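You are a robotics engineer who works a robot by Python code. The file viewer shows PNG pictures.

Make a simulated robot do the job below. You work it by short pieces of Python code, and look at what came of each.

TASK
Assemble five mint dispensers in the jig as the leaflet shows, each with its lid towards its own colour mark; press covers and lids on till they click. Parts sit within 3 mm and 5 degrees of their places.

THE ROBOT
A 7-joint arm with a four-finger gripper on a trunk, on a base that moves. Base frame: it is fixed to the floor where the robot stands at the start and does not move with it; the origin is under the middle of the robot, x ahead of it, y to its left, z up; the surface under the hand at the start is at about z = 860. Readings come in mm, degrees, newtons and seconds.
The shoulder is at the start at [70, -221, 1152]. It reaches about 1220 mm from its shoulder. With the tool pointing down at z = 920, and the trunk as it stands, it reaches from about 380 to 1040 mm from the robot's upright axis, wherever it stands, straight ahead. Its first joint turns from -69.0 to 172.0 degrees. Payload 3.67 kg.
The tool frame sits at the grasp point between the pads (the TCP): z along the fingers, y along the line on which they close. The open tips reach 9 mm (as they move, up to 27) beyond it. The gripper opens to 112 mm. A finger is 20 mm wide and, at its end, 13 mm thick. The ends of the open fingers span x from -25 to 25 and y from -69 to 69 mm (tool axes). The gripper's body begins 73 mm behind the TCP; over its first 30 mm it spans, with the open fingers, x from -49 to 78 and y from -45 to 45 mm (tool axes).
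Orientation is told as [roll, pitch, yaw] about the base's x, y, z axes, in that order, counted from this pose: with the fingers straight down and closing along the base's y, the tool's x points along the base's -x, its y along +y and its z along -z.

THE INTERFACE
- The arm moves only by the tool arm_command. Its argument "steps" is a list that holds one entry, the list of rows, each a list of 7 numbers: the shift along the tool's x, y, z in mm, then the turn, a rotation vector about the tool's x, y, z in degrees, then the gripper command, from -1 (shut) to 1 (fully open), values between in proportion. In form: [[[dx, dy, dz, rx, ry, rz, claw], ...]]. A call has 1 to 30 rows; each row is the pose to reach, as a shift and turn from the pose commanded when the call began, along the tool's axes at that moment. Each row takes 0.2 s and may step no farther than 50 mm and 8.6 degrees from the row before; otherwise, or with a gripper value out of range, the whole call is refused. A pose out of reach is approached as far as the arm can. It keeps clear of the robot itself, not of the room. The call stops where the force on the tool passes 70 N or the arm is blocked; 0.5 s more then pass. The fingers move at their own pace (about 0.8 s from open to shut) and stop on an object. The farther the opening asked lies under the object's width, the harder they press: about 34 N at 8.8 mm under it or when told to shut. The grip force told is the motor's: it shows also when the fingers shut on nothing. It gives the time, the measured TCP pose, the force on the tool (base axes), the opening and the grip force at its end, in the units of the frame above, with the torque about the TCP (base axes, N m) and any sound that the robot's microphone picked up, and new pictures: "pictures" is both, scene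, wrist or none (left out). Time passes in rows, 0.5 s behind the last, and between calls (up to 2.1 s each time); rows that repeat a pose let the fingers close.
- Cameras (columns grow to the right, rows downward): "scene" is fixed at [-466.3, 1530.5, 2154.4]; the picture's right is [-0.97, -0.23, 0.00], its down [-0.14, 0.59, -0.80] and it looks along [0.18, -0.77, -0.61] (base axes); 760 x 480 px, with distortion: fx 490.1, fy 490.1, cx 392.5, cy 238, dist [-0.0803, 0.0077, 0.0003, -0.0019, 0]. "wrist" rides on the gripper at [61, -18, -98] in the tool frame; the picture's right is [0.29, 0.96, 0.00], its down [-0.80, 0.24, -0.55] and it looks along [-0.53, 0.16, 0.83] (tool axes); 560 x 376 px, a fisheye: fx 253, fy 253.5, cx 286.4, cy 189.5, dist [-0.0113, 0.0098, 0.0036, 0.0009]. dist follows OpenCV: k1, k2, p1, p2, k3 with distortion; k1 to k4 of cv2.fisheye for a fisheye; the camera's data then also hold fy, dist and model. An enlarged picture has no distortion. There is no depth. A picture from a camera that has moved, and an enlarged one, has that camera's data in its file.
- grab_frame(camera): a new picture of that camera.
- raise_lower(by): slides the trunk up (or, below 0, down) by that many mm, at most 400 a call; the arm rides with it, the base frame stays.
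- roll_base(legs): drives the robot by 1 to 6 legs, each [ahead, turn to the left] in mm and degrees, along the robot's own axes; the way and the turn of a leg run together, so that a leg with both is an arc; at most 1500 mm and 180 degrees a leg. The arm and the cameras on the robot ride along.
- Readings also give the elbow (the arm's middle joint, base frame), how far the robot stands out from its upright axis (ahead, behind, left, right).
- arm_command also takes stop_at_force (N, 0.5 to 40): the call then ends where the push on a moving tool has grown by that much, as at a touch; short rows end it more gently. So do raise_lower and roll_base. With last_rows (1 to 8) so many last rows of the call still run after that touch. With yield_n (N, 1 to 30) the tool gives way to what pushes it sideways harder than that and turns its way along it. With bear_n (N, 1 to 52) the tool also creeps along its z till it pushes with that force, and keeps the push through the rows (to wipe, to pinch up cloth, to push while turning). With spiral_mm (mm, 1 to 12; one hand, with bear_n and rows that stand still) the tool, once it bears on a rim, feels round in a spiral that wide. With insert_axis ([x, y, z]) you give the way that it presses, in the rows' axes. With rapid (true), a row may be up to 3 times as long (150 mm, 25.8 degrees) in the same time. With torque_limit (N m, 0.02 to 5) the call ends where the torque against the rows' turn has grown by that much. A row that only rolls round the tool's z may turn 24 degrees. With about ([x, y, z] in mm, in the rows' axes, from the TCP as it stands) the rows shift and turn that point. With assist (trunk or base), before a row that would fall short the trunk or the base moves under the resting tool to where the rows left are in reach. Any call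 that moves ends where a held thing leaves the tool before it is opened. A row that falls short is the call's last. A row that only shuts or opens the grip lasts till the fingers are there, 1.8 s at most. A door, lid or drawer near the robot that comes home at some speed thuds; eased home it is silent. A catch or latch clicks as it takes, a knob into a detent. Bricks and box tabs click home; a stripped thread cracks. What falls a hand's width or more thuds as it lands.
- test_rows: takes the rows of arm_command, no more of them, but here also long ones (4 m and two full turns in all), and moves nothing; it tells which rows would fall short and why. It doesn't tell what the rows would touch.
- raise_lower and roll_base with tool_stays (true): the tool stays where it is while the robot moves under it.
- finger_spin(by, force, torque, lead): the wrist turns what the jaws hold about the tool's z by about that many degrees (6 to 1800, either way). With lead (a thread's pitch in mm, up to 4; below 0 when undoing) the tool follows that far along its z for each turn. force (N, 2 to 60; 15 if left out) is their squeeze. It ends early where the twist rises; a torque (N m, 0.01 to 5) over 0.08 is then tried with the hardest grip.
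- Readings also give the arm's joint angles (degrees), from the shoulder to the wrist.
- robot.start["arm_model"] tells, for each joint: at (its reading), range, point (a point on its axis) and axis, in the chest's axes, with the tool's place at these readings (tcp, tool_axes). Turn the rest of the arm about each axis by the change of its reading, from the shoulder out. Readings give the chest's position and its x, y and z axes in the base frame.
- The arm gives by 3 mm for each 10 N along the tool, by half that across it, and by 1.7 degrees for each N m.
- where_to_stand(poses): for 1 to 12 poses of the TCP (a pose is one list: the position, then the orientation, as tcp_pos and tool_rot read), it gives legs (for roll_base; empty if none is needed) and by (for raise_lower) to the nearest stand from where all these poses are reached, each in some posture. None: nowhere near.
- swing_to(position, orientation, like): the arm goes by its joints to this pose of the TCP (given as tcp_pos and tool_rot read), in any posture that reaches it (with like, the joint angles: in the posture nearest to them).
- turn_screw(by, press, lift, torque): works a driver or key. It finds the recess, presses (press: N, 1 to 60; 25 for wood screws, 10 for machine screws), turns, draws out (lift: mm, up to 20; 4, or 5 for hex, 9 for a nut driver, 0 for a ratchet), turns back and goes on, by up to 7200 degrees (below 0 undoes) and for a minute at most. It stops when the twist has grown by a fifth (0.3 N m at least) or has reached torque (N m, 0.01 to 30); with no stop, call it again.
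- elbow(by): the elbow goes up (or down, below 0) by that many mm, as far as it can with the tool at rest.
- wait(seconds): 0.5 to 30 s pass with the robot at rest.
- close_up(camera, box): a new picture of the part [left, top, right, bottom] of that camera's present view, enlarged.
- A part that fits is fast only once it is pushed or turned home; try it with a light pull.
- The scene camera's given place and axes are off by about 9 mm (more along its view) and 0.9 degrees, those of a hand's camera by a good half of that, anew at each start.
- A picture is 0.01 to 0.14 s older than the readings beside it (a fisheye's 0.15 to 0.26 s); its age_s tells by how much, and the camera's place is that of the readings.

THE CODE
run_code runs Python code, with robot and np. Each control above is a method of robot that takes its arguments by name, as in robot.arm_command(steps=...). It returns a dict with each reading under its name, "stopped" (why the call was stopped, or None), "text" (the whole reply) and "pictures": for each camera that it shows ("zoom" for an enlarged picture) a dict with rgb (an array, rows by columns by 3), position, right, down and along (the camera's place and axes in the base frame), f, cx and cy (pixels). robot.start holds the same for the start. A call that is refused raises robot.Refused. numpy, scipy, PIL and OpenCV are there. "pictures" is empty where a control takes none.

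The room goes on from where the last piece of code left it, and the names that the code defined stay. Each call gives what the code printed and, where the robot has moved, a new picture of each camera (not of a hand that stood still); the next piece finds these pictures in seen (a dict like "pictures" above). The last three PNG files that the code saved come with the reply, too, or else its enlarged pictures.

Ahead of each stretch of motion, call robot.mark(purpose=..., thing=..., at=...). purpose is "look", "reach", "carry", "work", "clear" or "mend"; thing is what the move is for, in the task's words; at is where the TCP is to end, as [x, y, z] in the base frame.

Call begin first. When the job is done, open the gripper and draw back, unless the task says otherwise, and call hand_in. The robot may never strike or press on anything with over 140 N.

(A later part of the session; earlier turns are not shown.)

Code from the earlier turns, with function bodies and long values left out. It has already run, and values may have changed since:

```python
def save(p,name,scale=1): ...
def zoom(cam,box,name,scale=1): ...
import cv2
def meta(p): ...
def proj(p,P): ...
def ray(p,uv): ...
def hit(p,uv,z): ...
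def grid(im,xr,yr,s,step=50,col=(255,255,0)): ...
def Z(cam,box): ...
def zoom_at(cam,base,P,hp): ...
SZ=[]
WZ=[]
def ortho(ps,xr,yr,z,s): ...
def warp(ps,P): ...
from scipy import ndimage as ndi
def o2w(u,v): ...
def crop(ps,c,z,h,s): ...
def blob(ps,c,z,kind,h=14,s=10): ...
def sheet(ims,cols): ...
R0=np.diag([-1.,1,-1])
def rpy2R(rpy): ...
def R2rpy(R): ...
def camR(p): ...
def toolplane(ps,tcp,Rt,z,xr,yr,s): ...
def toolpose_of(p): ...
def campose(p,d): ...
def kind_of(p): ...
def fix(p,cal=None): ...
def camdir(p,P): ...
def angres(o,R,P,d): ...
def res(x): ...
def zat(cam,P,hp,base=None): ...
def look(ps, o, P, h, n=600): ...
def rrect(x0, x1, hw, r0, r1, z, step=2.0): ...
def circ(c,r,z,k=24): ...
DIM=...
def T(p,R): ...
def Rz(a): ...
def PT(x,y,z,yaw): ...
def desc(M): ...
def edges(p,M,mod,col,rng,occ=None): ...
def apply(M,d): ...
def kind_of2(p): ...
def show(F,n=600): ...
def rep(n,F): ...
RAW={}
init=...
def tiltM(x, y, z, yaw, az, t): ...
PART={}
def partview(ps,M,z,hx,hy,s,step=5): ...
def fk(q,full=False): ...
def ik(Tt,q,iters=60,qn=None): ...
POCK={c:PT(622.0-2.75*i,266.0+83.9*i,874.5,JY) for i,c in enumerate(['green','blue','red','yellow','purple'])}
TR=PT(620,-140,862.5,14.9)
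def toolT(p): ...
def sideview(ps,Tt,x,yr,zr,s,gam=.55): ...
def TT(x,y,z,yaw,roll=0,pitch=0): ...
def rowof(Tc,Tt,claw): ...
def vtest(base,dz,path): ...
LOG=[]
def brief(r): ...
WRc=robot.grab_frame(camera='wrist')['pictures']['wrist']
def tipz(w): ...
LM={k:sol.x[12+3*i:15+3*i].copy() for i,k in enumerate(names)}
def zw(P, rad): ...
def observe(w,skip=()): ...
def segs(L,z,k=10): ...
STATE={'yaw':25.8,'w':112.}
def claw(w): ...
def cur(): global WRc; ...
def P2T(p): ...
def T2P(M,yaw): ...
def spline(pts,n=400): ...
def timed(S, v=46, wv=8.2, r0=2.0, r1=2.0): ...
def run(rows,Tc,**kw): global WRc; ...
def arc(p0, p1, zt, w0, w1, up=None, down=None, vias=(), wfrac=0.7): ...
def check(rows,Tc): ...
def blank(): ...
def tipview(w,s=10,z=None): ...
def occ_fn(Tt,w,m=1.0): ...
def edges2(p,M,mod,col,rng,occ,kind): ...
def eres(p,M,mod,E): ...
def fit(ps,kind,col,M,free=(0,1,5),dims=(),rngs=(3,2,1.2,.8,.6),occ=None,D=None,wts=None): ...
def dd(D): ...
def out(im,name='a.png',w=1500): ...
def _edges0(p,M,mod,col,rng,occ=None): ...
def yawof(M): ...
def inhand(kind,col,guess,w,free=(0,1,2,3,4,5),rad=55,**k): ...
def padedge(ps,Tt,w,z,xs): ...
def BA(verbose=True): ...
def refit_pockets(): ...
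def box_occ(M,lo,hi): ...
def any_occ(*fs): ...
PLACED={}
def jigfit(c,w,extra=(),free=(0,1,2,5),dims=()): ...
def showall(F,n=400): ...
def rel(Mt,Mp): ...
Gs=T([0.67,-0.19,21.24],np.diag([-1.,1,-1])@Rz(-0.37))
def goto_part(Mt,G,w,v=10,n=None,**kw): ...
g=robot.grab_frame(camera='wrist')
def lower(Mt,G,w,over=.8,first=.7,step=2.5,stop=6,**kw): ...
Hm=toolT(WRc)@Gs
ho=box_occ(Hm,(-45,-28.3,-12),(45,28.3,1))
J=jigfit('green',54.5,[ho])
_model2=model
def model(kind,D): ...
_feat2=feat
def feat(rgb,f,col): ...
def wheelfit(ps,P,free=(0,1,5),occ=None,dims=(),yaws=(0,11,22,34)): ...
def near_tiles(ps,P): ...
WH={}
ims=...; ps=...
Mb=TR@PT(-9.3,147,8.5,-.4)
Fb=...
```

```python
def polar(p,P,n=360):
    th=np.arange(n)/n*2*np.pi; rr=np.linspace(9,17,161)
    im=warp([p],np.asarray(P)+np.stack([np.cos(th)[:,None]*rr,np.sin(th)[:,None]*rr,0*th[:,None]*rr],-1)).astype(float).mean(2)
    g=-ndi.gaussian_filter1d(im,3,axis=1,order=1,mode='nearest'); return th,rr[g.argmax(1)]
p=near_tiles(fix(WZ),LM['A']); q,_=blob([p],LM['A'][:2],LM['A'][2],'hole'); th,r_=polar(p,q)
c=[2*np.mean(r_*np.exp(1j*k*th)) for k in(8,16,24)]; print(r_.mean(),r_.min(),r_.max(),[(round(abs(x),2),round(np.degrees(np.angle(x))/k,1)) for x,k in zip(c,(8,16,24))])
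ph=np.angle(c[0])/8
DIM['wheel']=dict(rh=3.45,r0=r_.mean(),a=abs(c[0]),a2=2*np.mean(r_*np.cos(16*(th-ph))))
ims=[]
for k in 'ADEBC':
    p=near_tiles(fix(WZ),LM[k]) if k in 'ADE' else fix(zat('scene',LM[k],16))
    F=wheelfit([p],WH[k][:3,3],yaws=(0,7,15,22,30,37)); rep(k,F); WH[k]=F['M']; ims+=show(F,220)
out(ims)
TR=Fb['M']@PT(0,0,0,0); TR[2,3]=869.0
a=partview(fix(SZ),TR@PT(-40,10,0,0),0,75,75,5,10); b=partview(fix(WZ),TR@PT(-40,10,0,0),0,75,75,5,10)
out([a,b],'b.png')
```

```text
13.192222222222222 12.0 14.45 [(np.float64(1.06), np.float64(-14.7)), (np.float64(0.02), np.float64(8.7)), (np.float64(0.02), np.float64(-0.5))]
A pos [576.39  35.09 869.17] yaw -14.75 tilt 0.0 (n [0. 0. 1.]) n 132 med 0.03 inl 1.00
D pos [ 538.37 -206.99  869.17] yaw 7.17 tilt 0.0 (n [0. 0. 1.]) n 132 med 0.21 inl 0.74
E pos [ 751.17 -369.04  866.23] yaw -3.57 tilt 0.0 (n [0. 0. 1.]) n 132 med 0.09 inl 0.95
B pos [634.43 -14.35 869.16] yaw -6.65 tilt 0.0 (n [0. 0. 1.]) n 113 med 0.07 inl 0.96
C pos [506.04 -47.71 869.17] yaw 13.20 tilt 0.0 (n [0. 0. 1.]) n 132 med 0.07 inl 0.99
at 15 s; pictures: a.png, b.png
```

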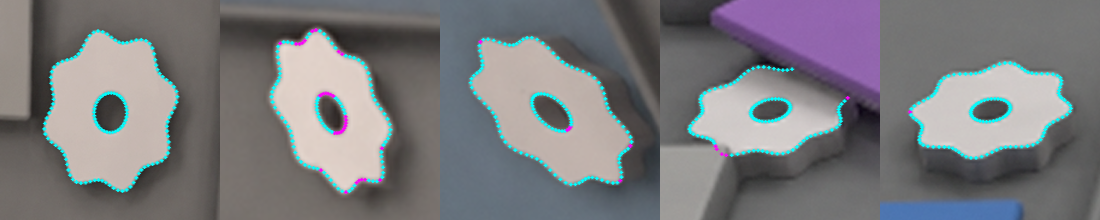

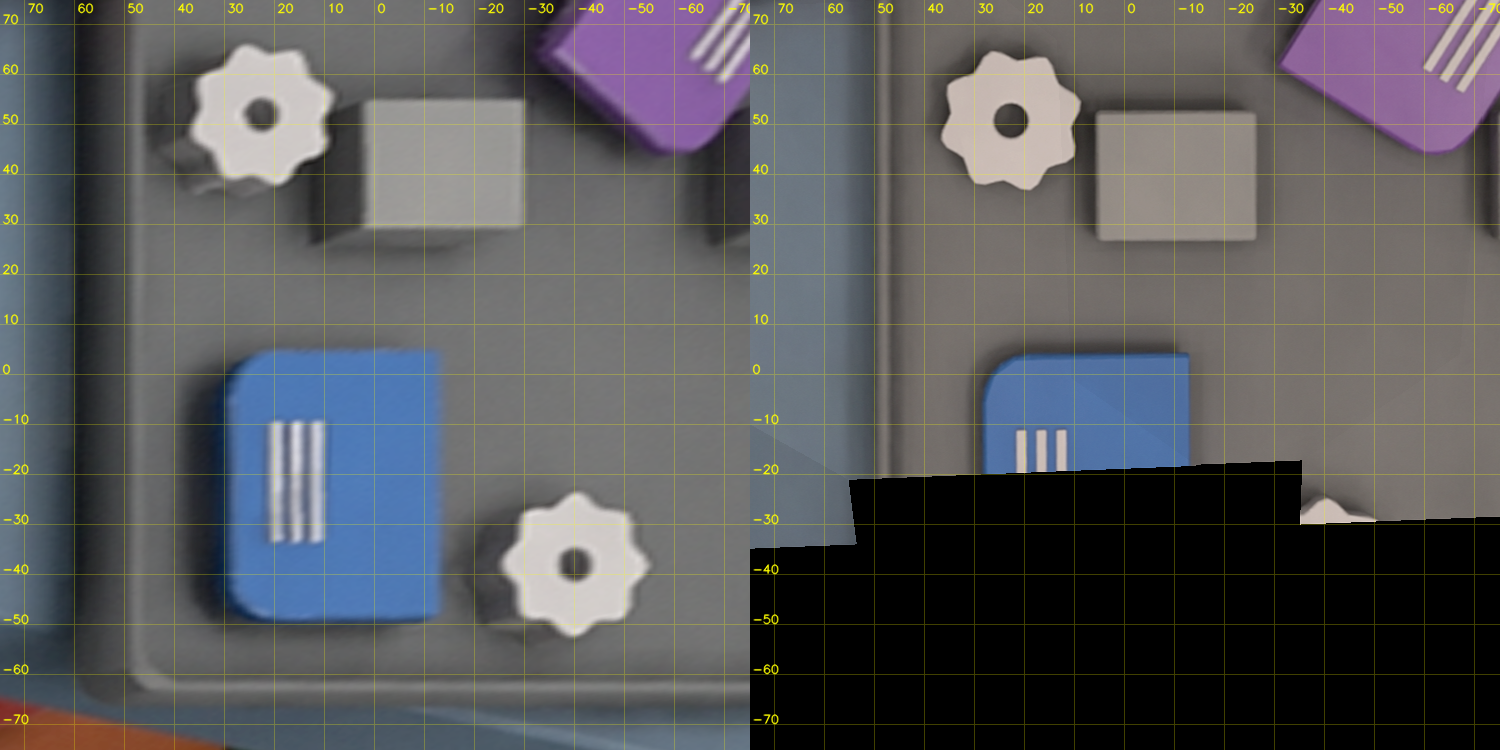

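```python
def toolfor(Mp,flip=False,xo=0.,depth=3.,w=54.,yo=0.):
    # tool pose over a part: part centre at tool x=xo, tips 'depth' under its top face
    G=T([xo,yo,tipz(w)-depth],R0@Rz(180 if flip else 0)); return Mp@np.linalg.inv(G)
def reach(p1,w1,thing,at,zt=945,release=None,vias=(),purpose='reach',up=None):
    Tc,p0=cur(); pre=[]; w0=STATE['w']
    if release is not None:
        a=np.r_[p0,release]; a[2]+=.6; b=a.copy(); b[2]+=7; pre=[a,b]; p0=b[:6]; w0=release
    rows=pre+list(timed(arc(p0,p1,zt,w0,w1,vias=vias,up=up),r0=1.5 if pre else 2,r1=3)); print('rows',len(rows)); check(rows[:30],Tc)
    if pre:
        robot.mark(purpose='clear',thing=STATE.get('thing','part'),at=[float(v) for v in p0[:3]])
    robot.mark(purpose=purpose,thing=thing,at=[float(v) for v in at]); STATE['thing']=thing
    assert len(rows)<=30
    return run(rows,Tc)
PLACED['green']=toolT(WRc)@Gs
Mw=WH['E']@PT(0,0,0,-67.5); Tg=toolfor(Mw,xo=15,depth=3,w=26.5); p1=T2P(Tg,-71); print(p1); ph=p1.copy(); ph[2]+=22
r=reach(ph,38,'wheel for the green dispenser',p1[:3],release=63)
Tc=toolT(WRc); pw=zw(WH['E'][:3,3],24); oc=occ_fn(Tc,r['grip_width'])
F=fit([fix(pw)],'wheel','green',WH['E'],free=(0,1,5),occ=oc,rngs=(4,3,2,1.2,.8,.6)); rep('E',F)
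F2=fit([fix(pw)],'wheel','green',F['M'],free=(0,1,2,5),occ=oc); rep('E',F2)
out(show(F,512)+tipview(r['grip_width'],8))
```

```text
[ 756.03591196 -383.23032243  890.20427744    0.            0.          -71.06553742]
rows 20
t 20.5 tcp [753.9, -383.5, 906.4] [-0.2, 0.4, -71.3] F [-0.4, 1.0, -0.1] Tq [-0.02, 0.0, -0.03] w 38.1 g 0.1 stop None | q [128.2, 35.8, -28.4, 104.6, 12.1, -16.3, 40.9] el [605.4, -308.7, 1581.5] | ["joints allow a turn about the tool's z of: [180.0, -280.0]"]
E pos [ 751.51 -370.67  866.23] yaw -3.60 tilt 0.0 (n [0. 0. 1.]) n 132 med 0.07 inl 0.98
E pos [ 751.67 -370.86  865.5 ] yaw -3.59 tilt 0.0 (n [0. 0. 1.]) n 132 med 0.03 inl 0.98
at 20 s; pictures: scene, wrist, a.png
```

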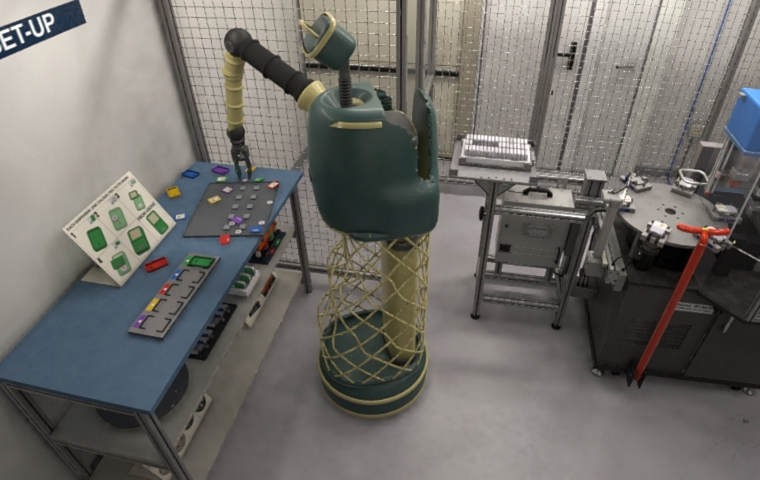

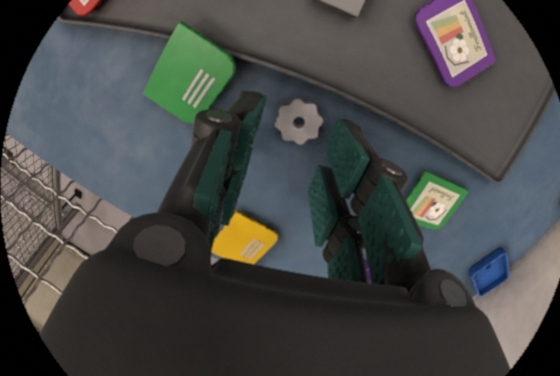

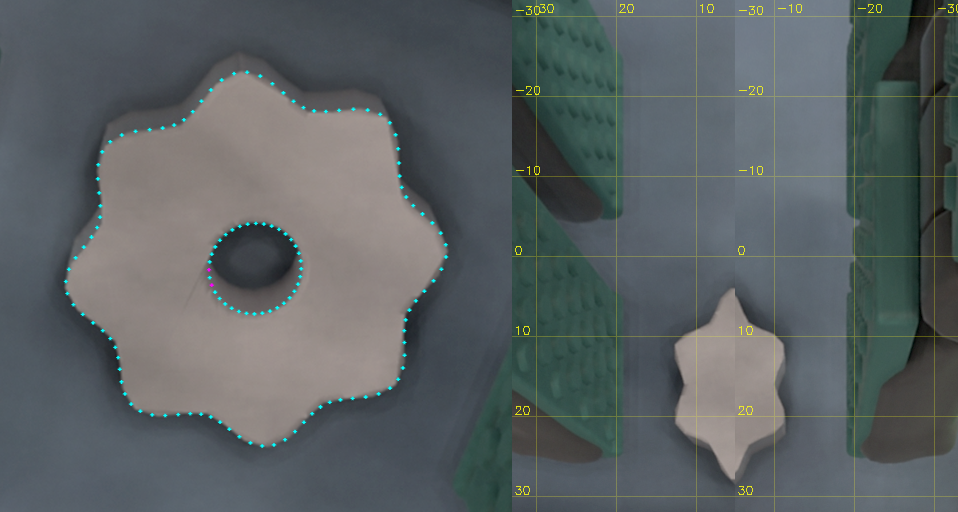

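```python
hist=[((-0.04,-0.15,25.80),(0,0,75.0)),((0.22,-0.11,74.78),(0,0,74.72)),((-0.17,0.03,74.74),(-0.119,0.262,2.504)),((-0.24,0.36,2.70),(0,0,2.52)),((-0.34,-0.08,2.74),(0,0,2.49)),((-0.03,0.03,2.26),(0,0,-71.07))]
Rc=rpy2R((0,0,25.68))
for m,t in hist: Rc=Rc@rpy2R(m).T@rpy2R(t); print(R2rpy(Rc).round(2))
Tc,p0=cur(); print(p0.round(2))
CMD=T((p0[:3]+np.array(r['tcp_pos']))/2,Rc)
def cmdp(): return T2P(CMD,STATE['yaw'])
def run(rows,Tc=None,**kw):
    global CMD
    R=[rowof(CMD,P2T(p),claw(p[6])) for p in rows]; c0=cmdp()
    r=robot.arm_command(steps=[R],**kw); brief(r); k=len(rows)-1
    if r['stopped']:
        import re; m=re.search(r'row (\d+)',r['stopped']); k=int(m.group(1))-1 if m else k
    STATE['yaw']=rows[k][5]; STATE['w']=rows[k][6]; CMD=P2T(rows[k]); Tm,pm=cur(); STATE['yaw']=rows[k][5]
    if r['stopped']:
        a=(rows[k-1] if k else c0)[:3]; d=rows[k][:3]-a; q=(pm[:3]+np.array(r['tcp_pos']))/2
        if d@d>1e-6: CMD[:3,3]=a+d*np.clip((q-a)@d/(d@d),-1,1)
    print('   meas-cmd',(pm-cmdp()).round(2)); return r
def check(rows,Tc=None):
    t=robot.test_rows(steps=[[rowof(CMD,P2T(p),claw(p[6])) for p in rows]])['text']
    if 'every row' not in t: raise RuntimeError(t)
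def corrected(Tt,Tm=None):
    # commanded pose that brings the measured tool to Tt: shift by the seen offset, orientation absolute
    Tm=toolT(WRc) if Tm is None else Tm; p=T2P(Tt,STATE['yaw']); p[:3]+=CMD[:3,3]-Tm[:3,3]; return p
SEEN={}
def peek(n,rad=42,free=None,extra=()):
    kind,col=init[n][:2]; Tc=toolT(WRc); p=zw(PART[n][:3,3],rad); oc=any_occ(occ_fn(Tc,LOG[-1]['grip_width']),*extra)
    F=fit([fix(p)],kind,col,PART[n],free=free or range(6),occ=oc,rngs=(4,3,2,1.2,.8,.6)); rep(n,F); SEEN.setdefault(n,[]).append((p,oc)); return F
Fs=[peek(n) for n in('gl','gc','pc')]
out([show(F,500)[0] for F in Fs])
```

```text
[ 0.14  0.07 74.88]
[-0.08  0.18 74.82]
[-0.23  0.39  2.58]
[0.01 0.03 2.4 ]
[0.35 0.11 2.15]
[  0.03   0.39 -71.18]
[ 752.6  -382.57  907.79   -0.13    0.35  -71.36]
gl pos [ 682.64 -383.53  871.31] yaw -5.63 tilt 13.6 (n [ 0.047 -0.231  0.972]) n 149 med 0.05 inl 0.91
gc pos [ 860.85 -355.75  881.37] yaw 105.16 tilt 5.8 (n [0.086 0.051 0.995]) n 100 med 0.02 inl 0.99
pc pos [ 791.35 -266.19  868.19] yaw 68.70 tilt 12.9 (n [-0.018  0.222  0.975]) n 169 med 0.20 inl 0.64
at 20 s; pictures: a.png
```

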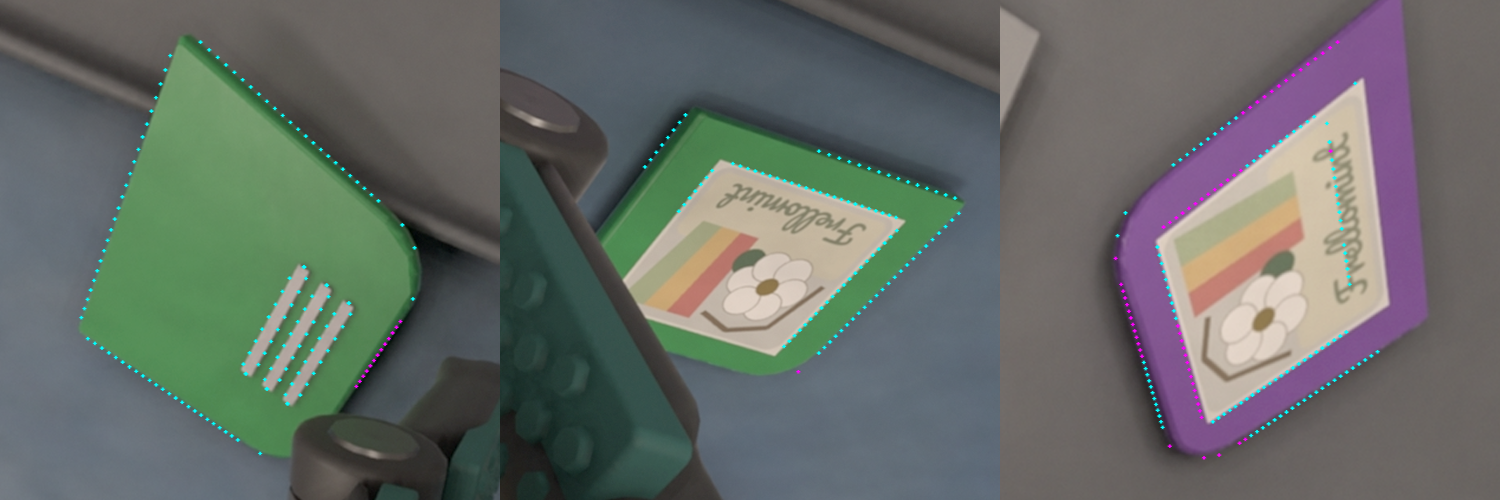

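```python
def grasp(Tg,w_open,w_close,thing,v=9):
    p1=corrected(Tg); p0=cmdp(); n=-Tg[:3,2]; m=p1.copy(); m[:3]+=n*.5*((p0[:3]-p1[:3])@n)
    rows=list(timed(spline([np.r_[p0,STATE['w']],np.r_[m,w_open],np.r_[p1,w_open]]),v=v,r0=1,r1=1.5))+[np.r_[p1,w_close]]*2
    print('move',(p1-p0).round(2),len(rows)); robot.mark(purpose='reach',thing=thing,at=[float(x) for x in p1[:3]])
    return run(rows,stop_at_force=None) if False else run(rows)
Mw=F['M'].copy(); Mw[2,3]=866.0; Mw=Mw@PT(0,0,0,-67.5); Tg=toolfor(Mw,xo=15,depth=3,w=26.5)
r=grasp(Tg,38,22.5,'wheel for the green dispenser')
Gw=np.linalg.inv(Tg)@Mw@PT(0,0,0,67.5)
H=inhand('wheel','green',Gw,26.5,rad=22); H4=inhand('wheel','green',Gw,26.5,rad=22,free=(0,1,2,5))
out(show(H,512)+tipview(r['grip_width'],8))
```

```text
move [  3.77  -2.29 -17.82  -0.03  -0.39   0.08] 6
t 22.3 tcp [757.8, -384.7, 890.9] [0.3, 0.1, -71.2] F [-0.9, 0.3, 1.8] Tq [0.03, -0.03, -0.01] w 26.8 g 13.4 stop None | q [126.3, 36.8, -27.1, 103.3, 12.2, -15.2, 40.6] el [615.7, -313.8, 1565.9] | ['mean force: [0.22, 0.08, 1.73]', "joints allow a turn about the tool's z of: [180.0, -280.0]"]
   meas-cmd [-0.59 -0.43  1.25  0.37 -0.1  -0.18]
in hand: pos [13.34  0.1  25.84] x-axis [-0.381   0.9246  0.006 ] normal [ 0.0113  0.0111 -0.9999] n 96 med 0.04 inl 0.94
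in hand: pos [13.42  0.05 25.59] x-axis [-0.3788  0.9255  0.    ] normal [-0. -0. -1.] n 98 med 0.05 inl 0.95
at 22 s; pictures: scene, wrist, a.png
```

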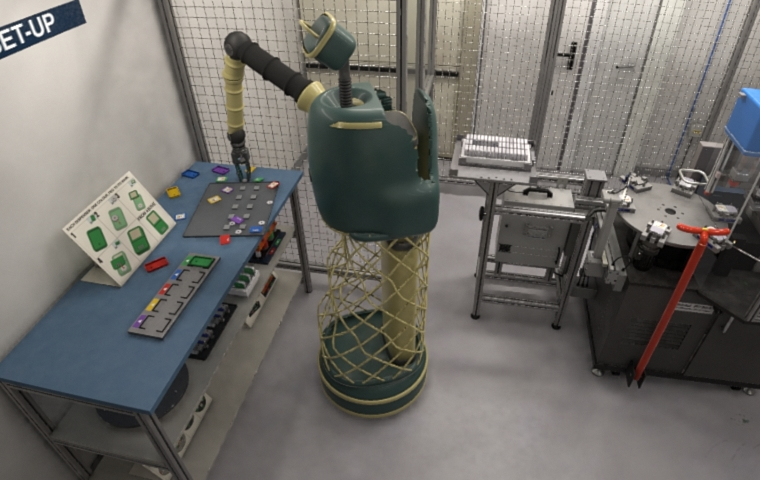

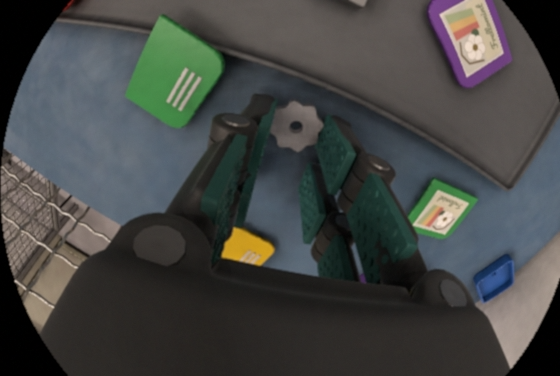

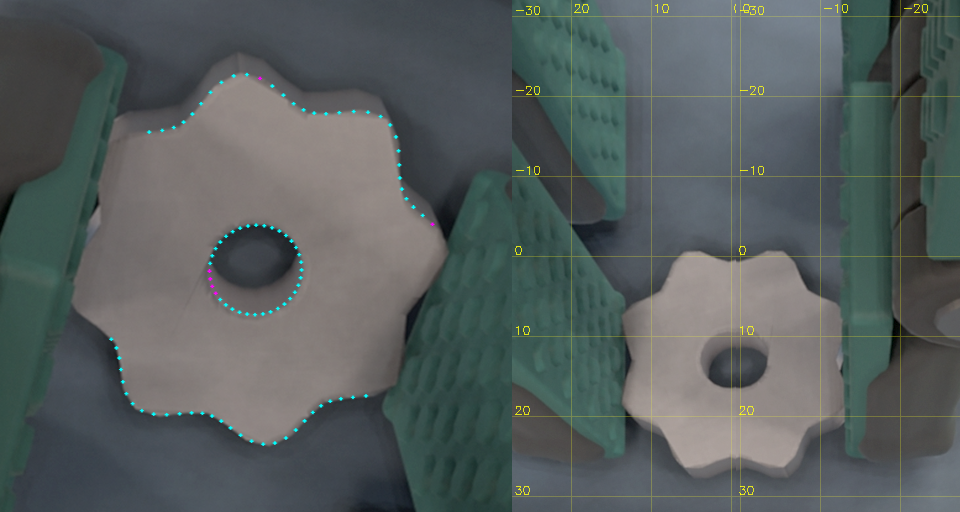

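```python
Gw=H4['G']
def carry(p1,thing,at,zt=935,vias=(),up=None):
    w=STATE['w']; rows=list(timed(arc(cmdp(),p1,zt,w,w,vias=vias,up=up),r0=2.5,r1=3)); print('rows',len(rows)); assert len(rows)<=30; check(rows)
    robot.mark(purpose='carry',thing=thing,at=[float(v) for v in at]); return run(rows)
def level(M): return PT(*M[:3,3],yawof(M))
PLACED['green']=level(PLACED['green']); print(desc(PLACED['green']))
def wheel_target(Ms,G,psi,h):
    # tool pose (level, yaw psi) with the wheel's hole over the peg and the tips h over the rim
    R=rpy2R([0,0,psi]); peg=Ms[:3,:3]@[PEG,0,0]+Ms[:3,3]; t=peg-R@G[:3,3]; t[2]=Ms[2,3]+h+27; return T(t,R)
PEG=21.0
p1=T2P(wheel_target(PLACED['green'],Gw,2,10),2); print(p1)
r=carry(p1,'wheel for the green dispenser',p1[:3]-[0,0,9.5])
H4=inhand('wheel','green',Gw,26.5,rad=22,free=(0,1,2,5)); H=inhand('wheel','green',Gw,26.5,rad=22)
def shellfit(c,extra=(),free=(0,1,2,5),rngs=(4,3,2,1.2,.8,.6),bottom=False):
    Tc=toolT(WRc); M=PLACED[c]; ps=[fix(zw(M[:3,:3]@[x,0,0]+M[:3,3],40)) for x in(-22,22)]
    F=fit(ps,'shell',c,M,free=free,occ=any_occ(occ_fn(Tc,LOG[-1]['grip_width'],1.2),*extra),rngs=rngs); rep('shell '+c,F); return F
ho=box_occ(H4['M'],(-15,-15,-6.5),(15,15,.5))
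S=shellfit('green',[ho]); rel(S['M']@PT(PEG,0,0,0),H4['M'])
out(showall(S,480)+show(H4,480))
```

```text
pos [623.81 266.7  888.32] yaw 1.89 tilt 0.0 (n [0. 0. 1.])
[658.20777061 267.81426149 925.31899393   0.           0.           2.        ]
rows 18
t 26.9 tcp [657.0, 267.1, 926.0] [0.1, 0.0, 2.0] F [-0.7, -0.4, -0.5] Tq [0.06, 0.0, 0.03] w 26.8 g 13.5 stop None | q [122.0, -14.9, 6.7, 101.0, 6.0, -19.8, 34.2] el [500.9, 148.8, 1588.1] | ["joints allow a turn about the tool's z of: [50.0, -260.0]"]
   meas-cmd [ 0.25 -2.08  2.78  0.06 -0.26 -0.01]
in hand: pos [15.07 -0.96 21.51] x-axis [-0.3627  0.9319 -0.0001] normal [-0.     -0.0001 -1.    ] n 99 med 0.17 inl 0.62
in hand: pos [14.46 -0.3  25.65] x-axis [-0.3601  0.9208 -0.1496] normal [ 0.3017 -0.0367 -0.9527] n 94 med 0.08 inl 0.80
shell green pos [623.23 264.64 888.83] yaw 2.23 tilt 0.0 (n [0. 0. 1.]) n 131 med 0.04 inl 0.98
part in target frame [-0.74 -1.15 17.68] rot [-0.09 -0.27 68.5 ]
at 27 s; pictures: scene, wrist, a.png
```

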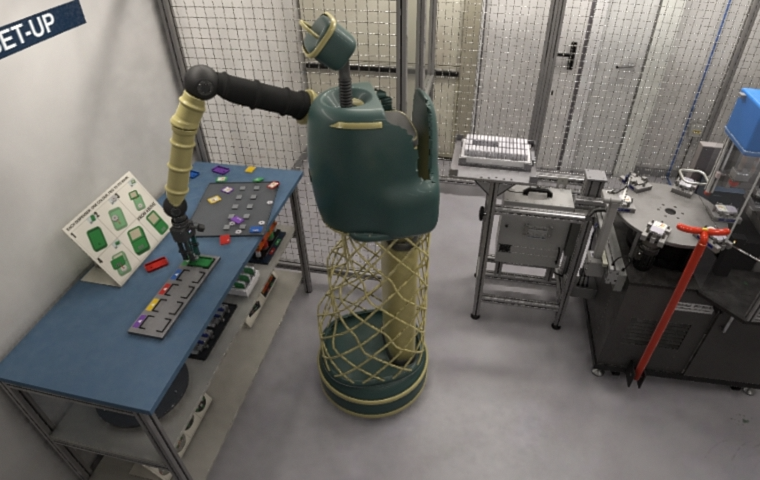

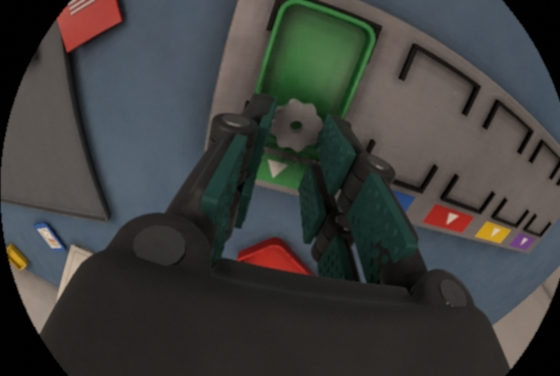

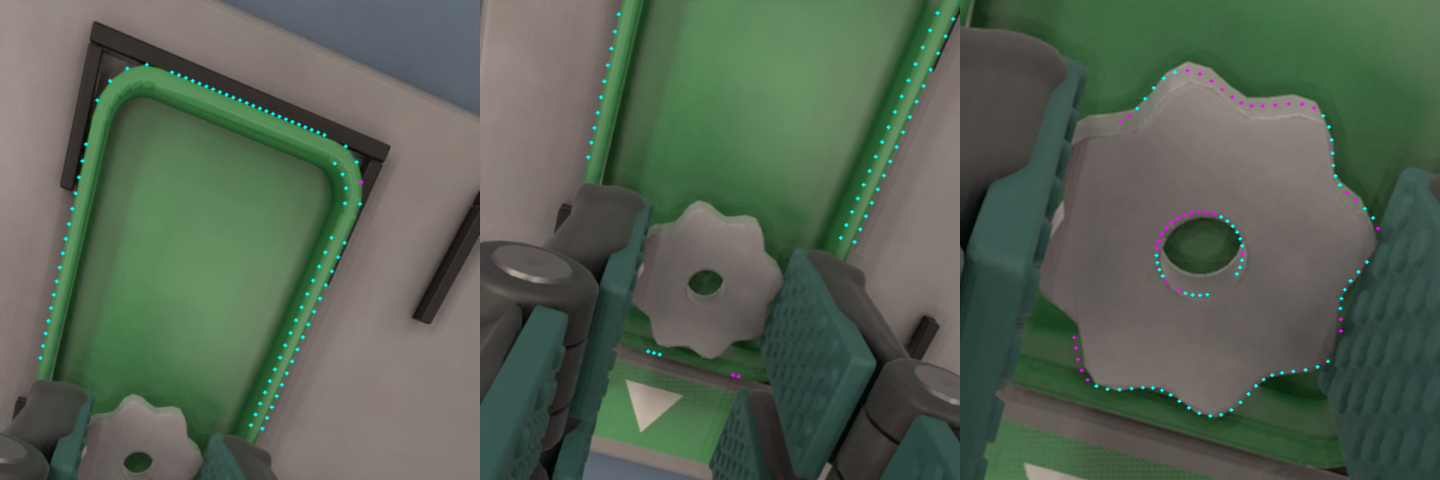

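```python
_model3=model; _feat3=feat
DIM['wheelh']=dict(DIM['wheel'],th=6.0)
def model(kind,D):
    if kind=='wheelh':
        m=_model3('wheel',D); P=np.concatenate([m[0][0],m[1][0]]); N=np.concatenate([-m[0][1],m[1][1]])
        return [(P,N,'far','gray'),(P-[0,0,D['th']],N,'near','gray')]
    return _model3(kind,D)
def feat(rgb,f,col):
    if f=='gray': return -_feat3(rgb,'hue',col)
    return _feat3(rgb,f,col)
H=inhand('wheelh','green',Gw,26.5,rad=22,rngs=(1.5,1,.8,.6)); H4=inhand('wheelh','green',Gw,26.5,rad=22,free=(0,1,2,5),rngs=(1.5,1,.8,.6)); H3=inhand('wheelh','green',Gw,26.5,rad=22,free=(0,1,5),dims=('th','rh','r0'),rngs=(1.5,1,.8,.6)); print(dd(H3['D']))
rel(S['M']@PT(PEG,0,0,0),H3['M'])
out(showall(H4,480)+showall(H3,480))
```

```text
in hand: pos [13.64 -0.02 24.83] x-axis [-0.3812  0.9245  0.0085] normal [ 0.0025  0.0102 -0.9999] n 98 med 0.02 inl 0.94
in hand: pos [13.62 -0.05 24.85] x-axis [-0.3794  0.9252  0.    ] normal [-0. -0. -1.] n 98 med 0.02 inl 0.94
in hand: pos [13.39  0.05 25.59] x-axis [-0.3791  0.9254  0.    ] normal [-0. -0. -1.] n 96 med 0.03 inl 0.96
{'rh': 3.43, 'r0': 13.29, 'a': 1.06, 'a2': 0.02, 'th': 5.88}
part in target frame [ 0.97 -0.14 13.61] rot [-0.09 -0.26 67.49]
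at 27 s; pictures: a.png
```

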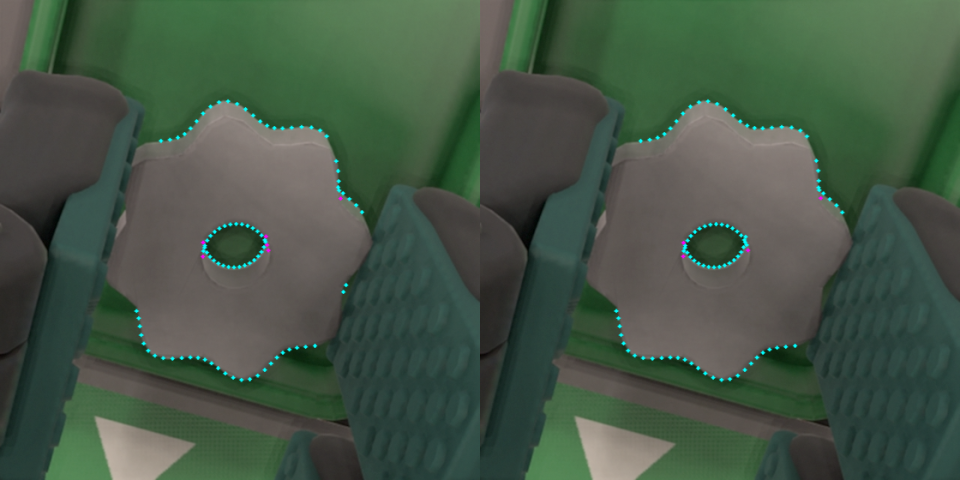

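```python
Gw=H3['G'].copy(); Gw[:3,3]=[13.5,0,25.2]; DIM['wheelh']['r0']=13.25
def settle(Tt,w,v=5,first=.5,**kw):
    p1=corrected(Tt); p0=cmdp(); n=np.array([0,0,1.]); m=p1.copy(); m[:3]+=n*first*((p0[:3]-p1[:3])@n)
    rows=timed(spline([np.r_[p0,w],np.r_[m,w],np.r_[p1,w]]),v=v,r0=1,r1=1.5); print('move',(p1-p0).round(2),len(rows)); return run(rows,**kw)
PLACED['green']=S['M']
r=settle(wheel_target(S['M'],Gw,2,0.0),22.5,stop_at_force=4)
def wheel_check(c,G):
    Hm=toolT(WRc)@G; S=shellfit(c,[box_occ(Hm,(-15,-15,-6.5),(15,15,.5))]); PLACED[c]=S['M']; e=rel(S['M']@PT(PEG,0,0,0),Hm)
    Tc=toolT(WRc); print('tips over rim %.2f'%((Tc@[G[0,3],0,27,1])[2]-S['M'][2,3])); return S,e
S,e=wheel_check('green',Gw); H4=inhand('wheelh','green',Gw,26.5,rad=22,free=(0,1,2,5),rngs=(1.5,1,.8,.6))
out(showall(S,420)+showall(H4,420))
```

```text
move [ -0.75   0.19 -12.26   0.     0.     0.  ] 4
t 28.5 tcp [657.8, 267.1, 915.5] [0.1, -0.1, 2.0] F [-0.4, 0.8, 1.7] Tq [0.02, 0.01, -0.02] w 26.8 g 13.7 stop stopped in row 4: the force on the tool changed by as much as was asked; the commanded pose now lies on the row's line, as far along as the tool got | q [120.9, -15.1, 6.4, 100.5, 6.1, -19.2, 34.2] el [503.9, 150.1, 1579.3] | ["joints allow a turn about the tool's z of: [50.0, -260.0]", "stopped in row 4: the force on the tool changed by as much as was asked; the commanded pose now lies on the row's line, as far along as the tool got"]
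   meas-cmd [-0.63 -1.44 -0.14 -0.07 -0.33  0.13]
shell green pos [622.27 265.87 887.91] yaw 2.40 tilt 0.0 (n [0. 0. 1.]) n 143 med 0.07 inl 0.99
part in target frame [ 0.22 -0.73  2.04] rot [-0.25 -0.25 67.45]
tips over rim 0.24
in hand: pos [13.46  0.03 25.32] x-axis [-0.3793  0.9253  0.    ] normal [-0. -0. -1.] n 96 med 0.03 inl 0.94
at 28 s; pictures: scene, wrist, a.png
```

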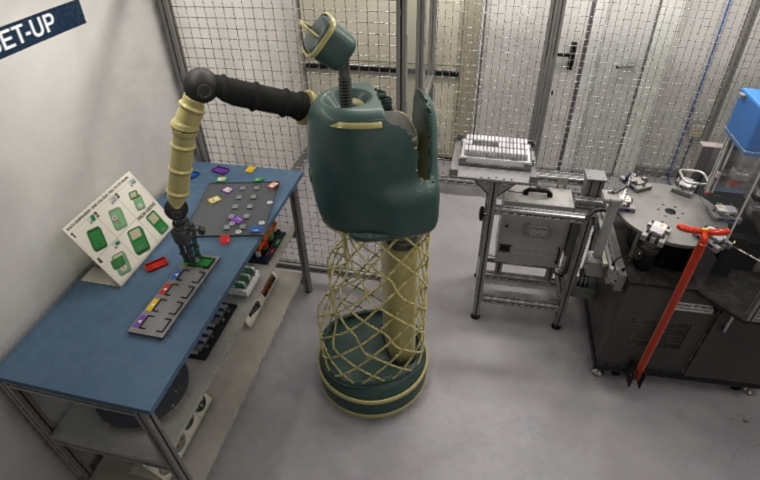

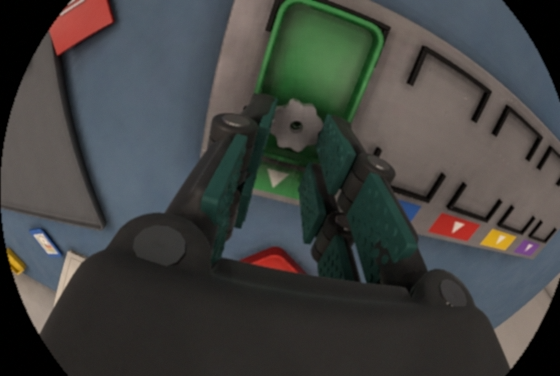

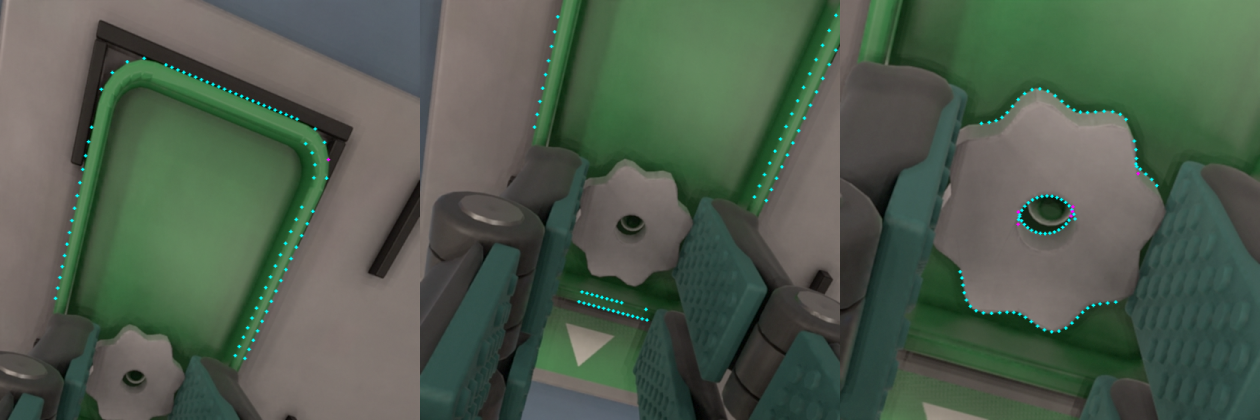

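```python
p=cmdp(); p[:3]+=[-.15,.6,.3]
robot.mark(purpose='clear',thing='wheel for the green dispenser',at=[float(v) for v in p[:3]+[0,0,8]])
q=p.copy(); q[2]+=8
r=run([np.r_[p,22.5],np.r_[p,34],np.r_[q,42]])
S=shellfit('green'); PLACED['green']=S['M']
def seated(c,M0):
    Tc=toolT(WRc); pw=zw(M0[:3,3],24); F=fit([fix(pw)],'wheelh',c,M0,free=range(6),occ=occ_fn(Tc,LOG[-1]['grip_width']),rngs=(2,1.5,1,.8,.6)); rep('wheel',F); rel(PLACED[c]@PT(PEG,0,0,0),F['M']); return F
F=seated('green',S['M']@PT(PEG,0,-3.5,67.5))
out(showall(F,450)+[zat('scene',S['M'][:3,3],14)['rgb']])
```

```text
t 29.8 tcp [658.3, 268.0, 923.7] [0.1, 0.0, 2.0] F [-0.5, -0.2, -0.3] Tq [-0.02, -0.01, -0.03] w 41.6 g 0.1 stop None | q [121.8, -15.1, 6.6, 100.8, 6.1, -19.7, 34.2] el [499.3, 148.7, 1584.7] | ["joints allow a turn about the tool's z of: [50.0, -260.0]"]
   meas-cmd [ 1.11 -1.09 -0.52 -0.02 -0.24  0.02]
shell green pos [623.69 267.06 887.63] yaw 2.29 tilt 0.0 (n [0. 0. 1.]) n 180 med 0.07 inl 0.98
wheel pos [644.75 267.98 883.25] yaw 69.29 tilt 0.1 (n [-0.001  0.     1.   ]) n 132 med 0.03 inl 0.93
part in target frame [ 0.08  0.07 -4.37] rot [-0.04 -0.05 67.  ]
at 30 s; pictures: scene, wrist, a.png
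```

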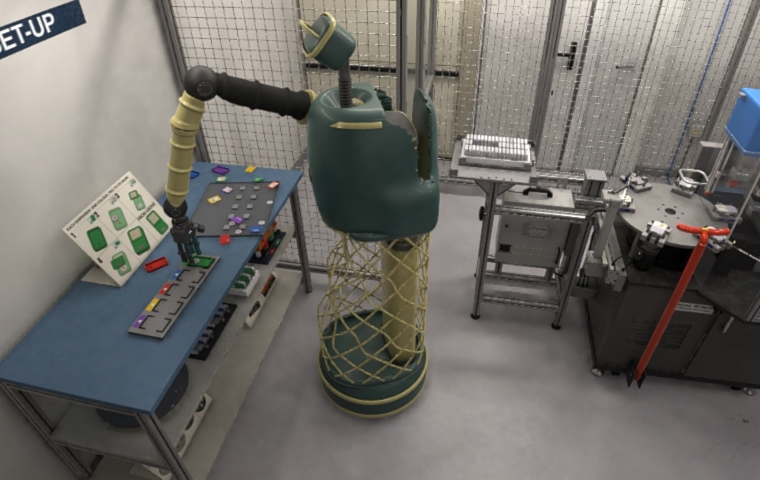

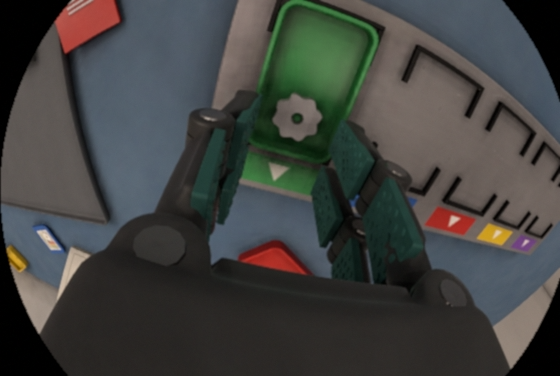

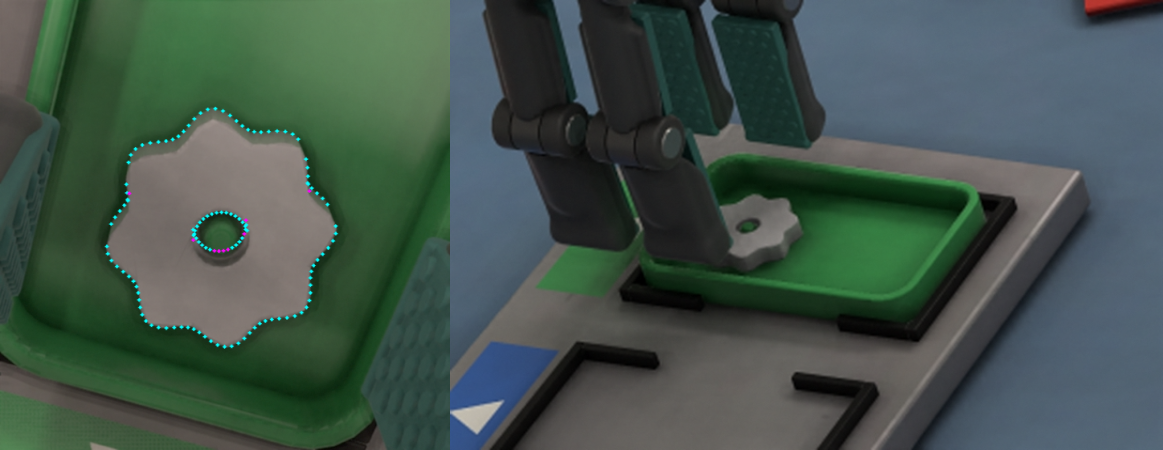

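```python
for n in init:
    if n=='gs': continue
    kind,col=init[n][:2]; tl=n in('rc','rl','pl','gl'); M=PART[n].copy(); M[:3,3]+=[2,1.3,.8]
    ps=RAW[n] if n in('rc','rl','pl','gl','bc') else RAW[n][-1:]
    if not tl: M[2,3]={'shell':871.7}.get(kind,869.0 if n in('yc','pc','bl') else 866.0)
    F=fit(fix(ps),kind,col,M,free=range(6) if tl else (0,1,5),rngs=(3,2.5,2,1.5,1,.8,.6)); rep(n,F); PART[n]=F['M']
PART['gl']=Fs[0]['M']
TR=PT(574.2,0.6,863.1,14.63)
HX=(440,1130);HY=(-540,700);HS=2.
gx,gy=np.meshgrid(HX[0]+(np.arange(int((HX[1]-HX[0])*HS))+.5)/HS,HY[0]+(np.arange(int((HY[1]-HY[0])*HS))+.5)/HS,indexing='ij')
def loc(M): 
    a=np.radians(yawof(M)); dx=gx-M[0,3];dy=gy-M[1,3]; return dx*np.cos(a)+dy*np.sin(a),-dx*np.sin(a)+dy*np.cos(a)
def sdr(x,y,hx,hy,r): qx=np.abs(x)-hx+r;qy=np.abs(y)-hy+r; return np.hypot(np.maximum(qx,0),np.maximum(qy,0))+np.minimum(np.maximum(qx,qy),0)-r
TRAY=dict(x0=-104.5,x1=251,y0=-374,y1=59.5)
GONE={'gs','E'}
def hmap(skip=()):
    Hh=np.full(gx.shape,860.1); x,y=loc(TR); t=TRAY
    d=sdr(x-(t['x0']+t['x1'])/2,y-(t['y0']+t['y1'])/2,(t['x1']-t['x0'])/2,(t['y1']-t['y0'])/2,8); Hh[d<0]=869.2; Hh[d<-3.2]=863.1
    for i in(0,70):
        for j in range(5): Hh[(np.abs(x-i)<13)&(np.abs(y+79.6*j)<16)]=872.5
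    for n,M in PART.items():
        if n in GONE or n in skip: continue
        D=DIM[init[n][0]]; x,y=loc(M); m=sdr(x,y,D['L']/2,D['W']/2,6 if init[n][0]=='shell' else 1)<0; nn=M[:3,2]
        Hh[m]=np.maximum(Hh,M[2,3]-(nn[0]*(gx-M[0,3])+nn[1]*(gy-M[1,3]))/nn[2])[m]
    for k,M in WH.items():
        if k in GONE or k in skip: continue
        Hh[np.hypot(gx-M[0,3],gy-M[1,3])<14.3]=M[2,3]
    return Hh
def tippts(w0,w1):
    P=[]
    for w in np.linspace(w0,w1,4):
        for sg in(1,-1):
            for x in np.r_[np.linspace(-25.3,-4.7,15),np.linspace(4.7,25.3,15)]:
                for t,dz in[(0,0),(2,0),(4,0),(6,0),(8,0),(10,-.2),(11.5,-.9),(12.5,-2),(13,-4)]: P.append([x,sg*(w/2+t),tipz(w)+dz])
    return np.array(P)
def clearance(Tt,w0,w1,Hh,P=None):
    P=tippts(w0,w1) if P is None else P; X=P@Tt[:3,:3].T+Tt[:3,3]
    c=X[:,2]-Hh[((X[:,0]-HX[0])*HS).astype(int),((X[:,1]-HY[0])*HS).astype(int)]; k=c.argmin(); return c[k],P[k]
def grow(Hh,m): 
    k=int(m*HS); return cv2.dilate(Hh,cv2.getStructuringElement(cv2.MORPH_ELLIPSE,(2*k+1,2*k+1)))
Hh=hmap(); xr=(470,940);yr=(-500,150); im=ortho(fix(SZ),xr,yr,869,2)
ed=(cv2.dilate(Hh,np.ones((3,3)))-Hh>2.5)[int((xr[0]-HX[0])*HS):int((xr[1]-HX[0])*HS),int((yr[0]-HY[0])*HS):int((yr[1]-HY[0])*HS)][::-1,::-1]
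im[ed]=(255,255,0); out(im)
```

```text
rs pos [807.19 310.82 871.7 ] yaw 51.51 tilt 0.0 (n [0. 0. 1.]) n 174 med 0.15 inl 0.64
ys pos [1050.99 -187.78  871.7 ] yaw 134.72 tilt 0.0 (n [0. 0. 1.]) n 174 med 0.19 inl 0.56
bs pos [1063.93 -364.38  871.7 ] yaw 168.47 tilt 0.0 (n [0. 0. 1.]) n 160 med 0.34 inl 0.48
ps pos [ 925.46 -433.77  871.7 ] yaw 166.62 tilt 0.0 (n [0. 0. 1.]) n 220 med 0.14 inl 0.60
bc pos [899.91 -12.7  866.  ] yaw -60.27 tilt 0.0 (n [0. 0. 1.]) n 399 med 0.32 inl 0.46
yc pos [ 813.24 -172.02  869.  ] yaw -35.88 tilt 0.0 (n [0. 0. 1.]) n 175 med 0.19 inl 0.69
pc pos [ 792.88 -265.11  869.  ] yaw 73.74 tilt 0.0 (n [0. 0. 1.]) n 199 med 0.11 inl 0.75
gc pos [ 877.18 -355.36  866.  ] yaw 106.95 tilt 0.0 (n [0. 0. 1.]) n 176 med 0.07 inl 0.84
rc pos [ 586.28 -348.44  873.44] yaw 157.33 tilt 8.0 (n [0.133 0.045 0.99 ]) n 397 med 0.12 inl 0.76
bl pos [509.79   2.44 869.  ] yaw 104.86 tilt 0.0 (n [0. 0. 1.]) n 139 med 0.09 inl 0.86
rl pos [608.77  99.54 868.97] yaw -150.39 tilt 8.8 (n [-0.047  0.146  0.988]) n 275 med 0.14 inl 0.65
pl pos [620.54 -41.07 872.46] yaw -104.80 tilt 10.5 (n [-0.144 -0.111  0.983]) n 304 med 0.13 inl 0.71
gl pos [ 682.64 -381.39  872.27] yaw -6.89 tilt 12.9 (n [ 0.052 -0.218  0.975]) n 286 med 0.21 inl 0.62
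yl pos [ 775.37 -476.49  866.  ] yaw 0.15 tilt 0.0 (n [0. 0. 1.]) n 164 med 0.10 inl 0.68
at 30 s; pictures: a.png
```

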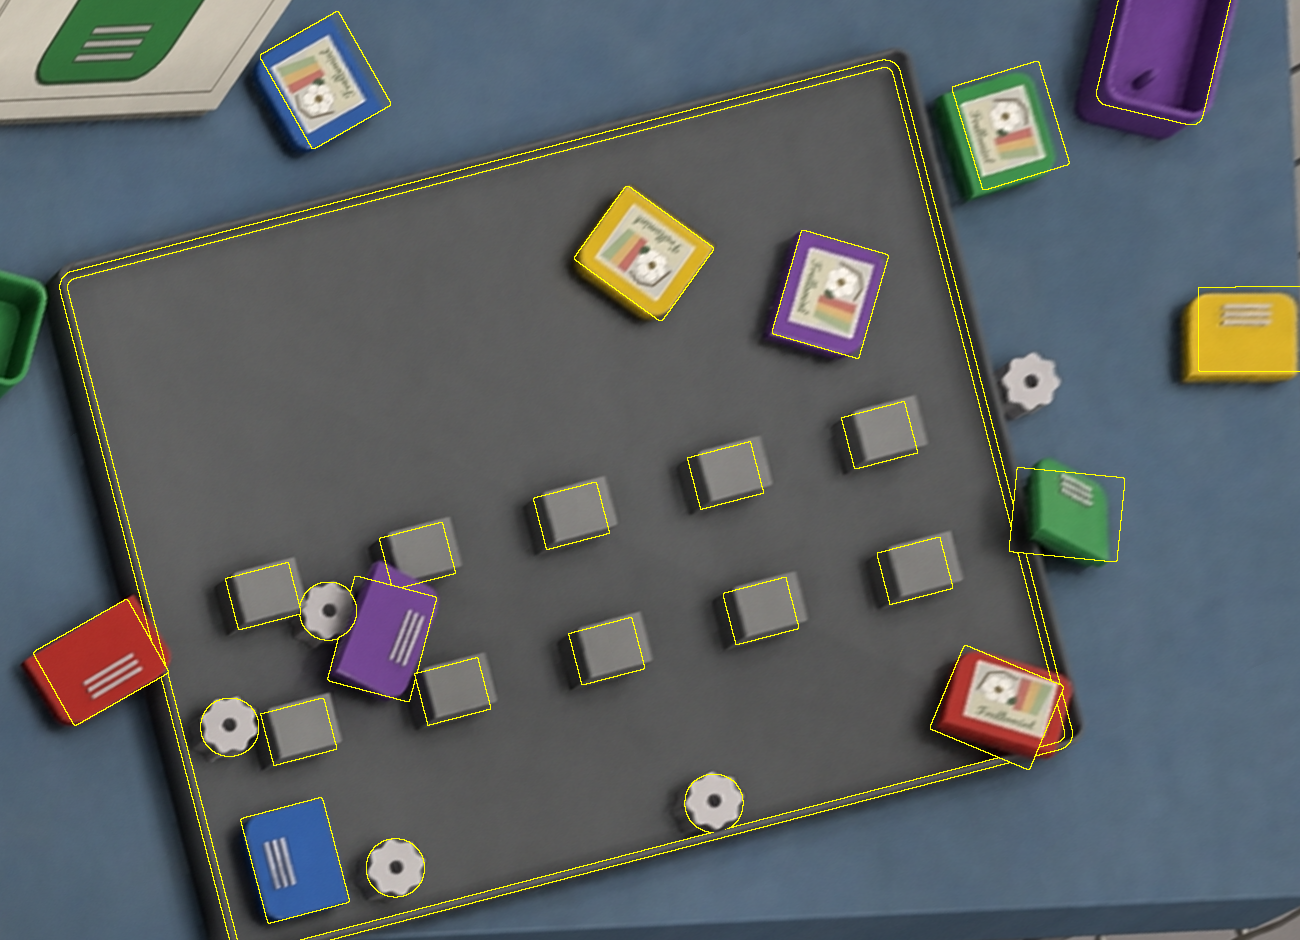

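```python
TRAY.update(y0=-376,x1=253)
def reach(p1,w1,thing,at,zt=945,release=None,vias=(),purpose='reach',up=None,down=None):
    p0=cmdp(); pre=[]; w0=STATE['w']
    if release is not None:
        a=np.r_[p0,release]; a[2]+=.6; b=a.copy(); b[2]+=7; pre=[a,b]; p0=b[:6]; w0=release
    rows=pre+list(timed(arc(p0,p1,zt,w0,w1,vias=vias,up=up,down=down),r0=1.5 if pre else 2,r1=3)); print('rows',len(rows)); assert len(rows)<=30; check(rows)
    robot.mark(purpose=purpose,thing=thing,at=[float(v) for v in at]); STATE['thing']=thing
    return run(rows)
def hover(Tg,yaw,h=22):
    p=T2P(Tg,yaw); ph=p.copy(); ph[:3]-=Tg[:3,2]*h; return ph,p
Tg=toolfor(PART['gc'],depth=3.5); print(clearance(Tg,66,54,grow(hmap(['gc']),2)))
ph,p1=hover(Tg,107); r=reach(ph,66,'green cover',p1[:3],zt=950)
F=peek('gc',38); F4=peek('gc',38,free=(0,1,2,5)); 
Fd=fit(F4['ps'],'cover','green',F4['M'],free=(0,1,5),dims=('L','W','r','lx0','lx1','lw'),occ=SEEN['gc'][-1][1]); print(dd(Fd['D']))
out(show(F,600)+[zat('scene',PART['gc'][:3,3],14)['rgb']])
```

```text
(np.float64(2.3999999999999773), array([-25.3       ,  27.        ,  25.69200309]))
rows 18
t 34.5 tcp [877.0, -355.0, 909.9] [0.0, -0.2, 107.0] F [1.3, -1.0, 0.0] Tq [0.03, 0.02, 0.02] w 65.8 g 0.1 stop None | q [126.6, 55.9, 0.0, 87.5, -53.1, -38.0, -84.8] el [575.7, -445.4, 1497.9] | ["joints allow a turn about the tool's z of: [340.0, -90.0]"]
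   meas-cmd [-0.53 -0.43  1.47  0.07 -0.23  0.06]
gc pos [ 878.66 -358.49  865.56] yaw 106.98 tilt 0.9 (n [-0.006 -0.016  1.   ]) n 175 med 0.06 inl 0.83
gc pos [ 878.77 -358.52  865.68] yaw 107.16 tilt 0.0 (n [0. 0. 1.]) n 175 med 0.05 inl 0.97
{'L': 45.58, 'W': 53.54, 'r': 9.55, 't': 2.8, 'lx0': -16.41, 'lx1': 16.5, 'lw': 18.92}
at 35 s; pictures: scene, wrist, a.png
```

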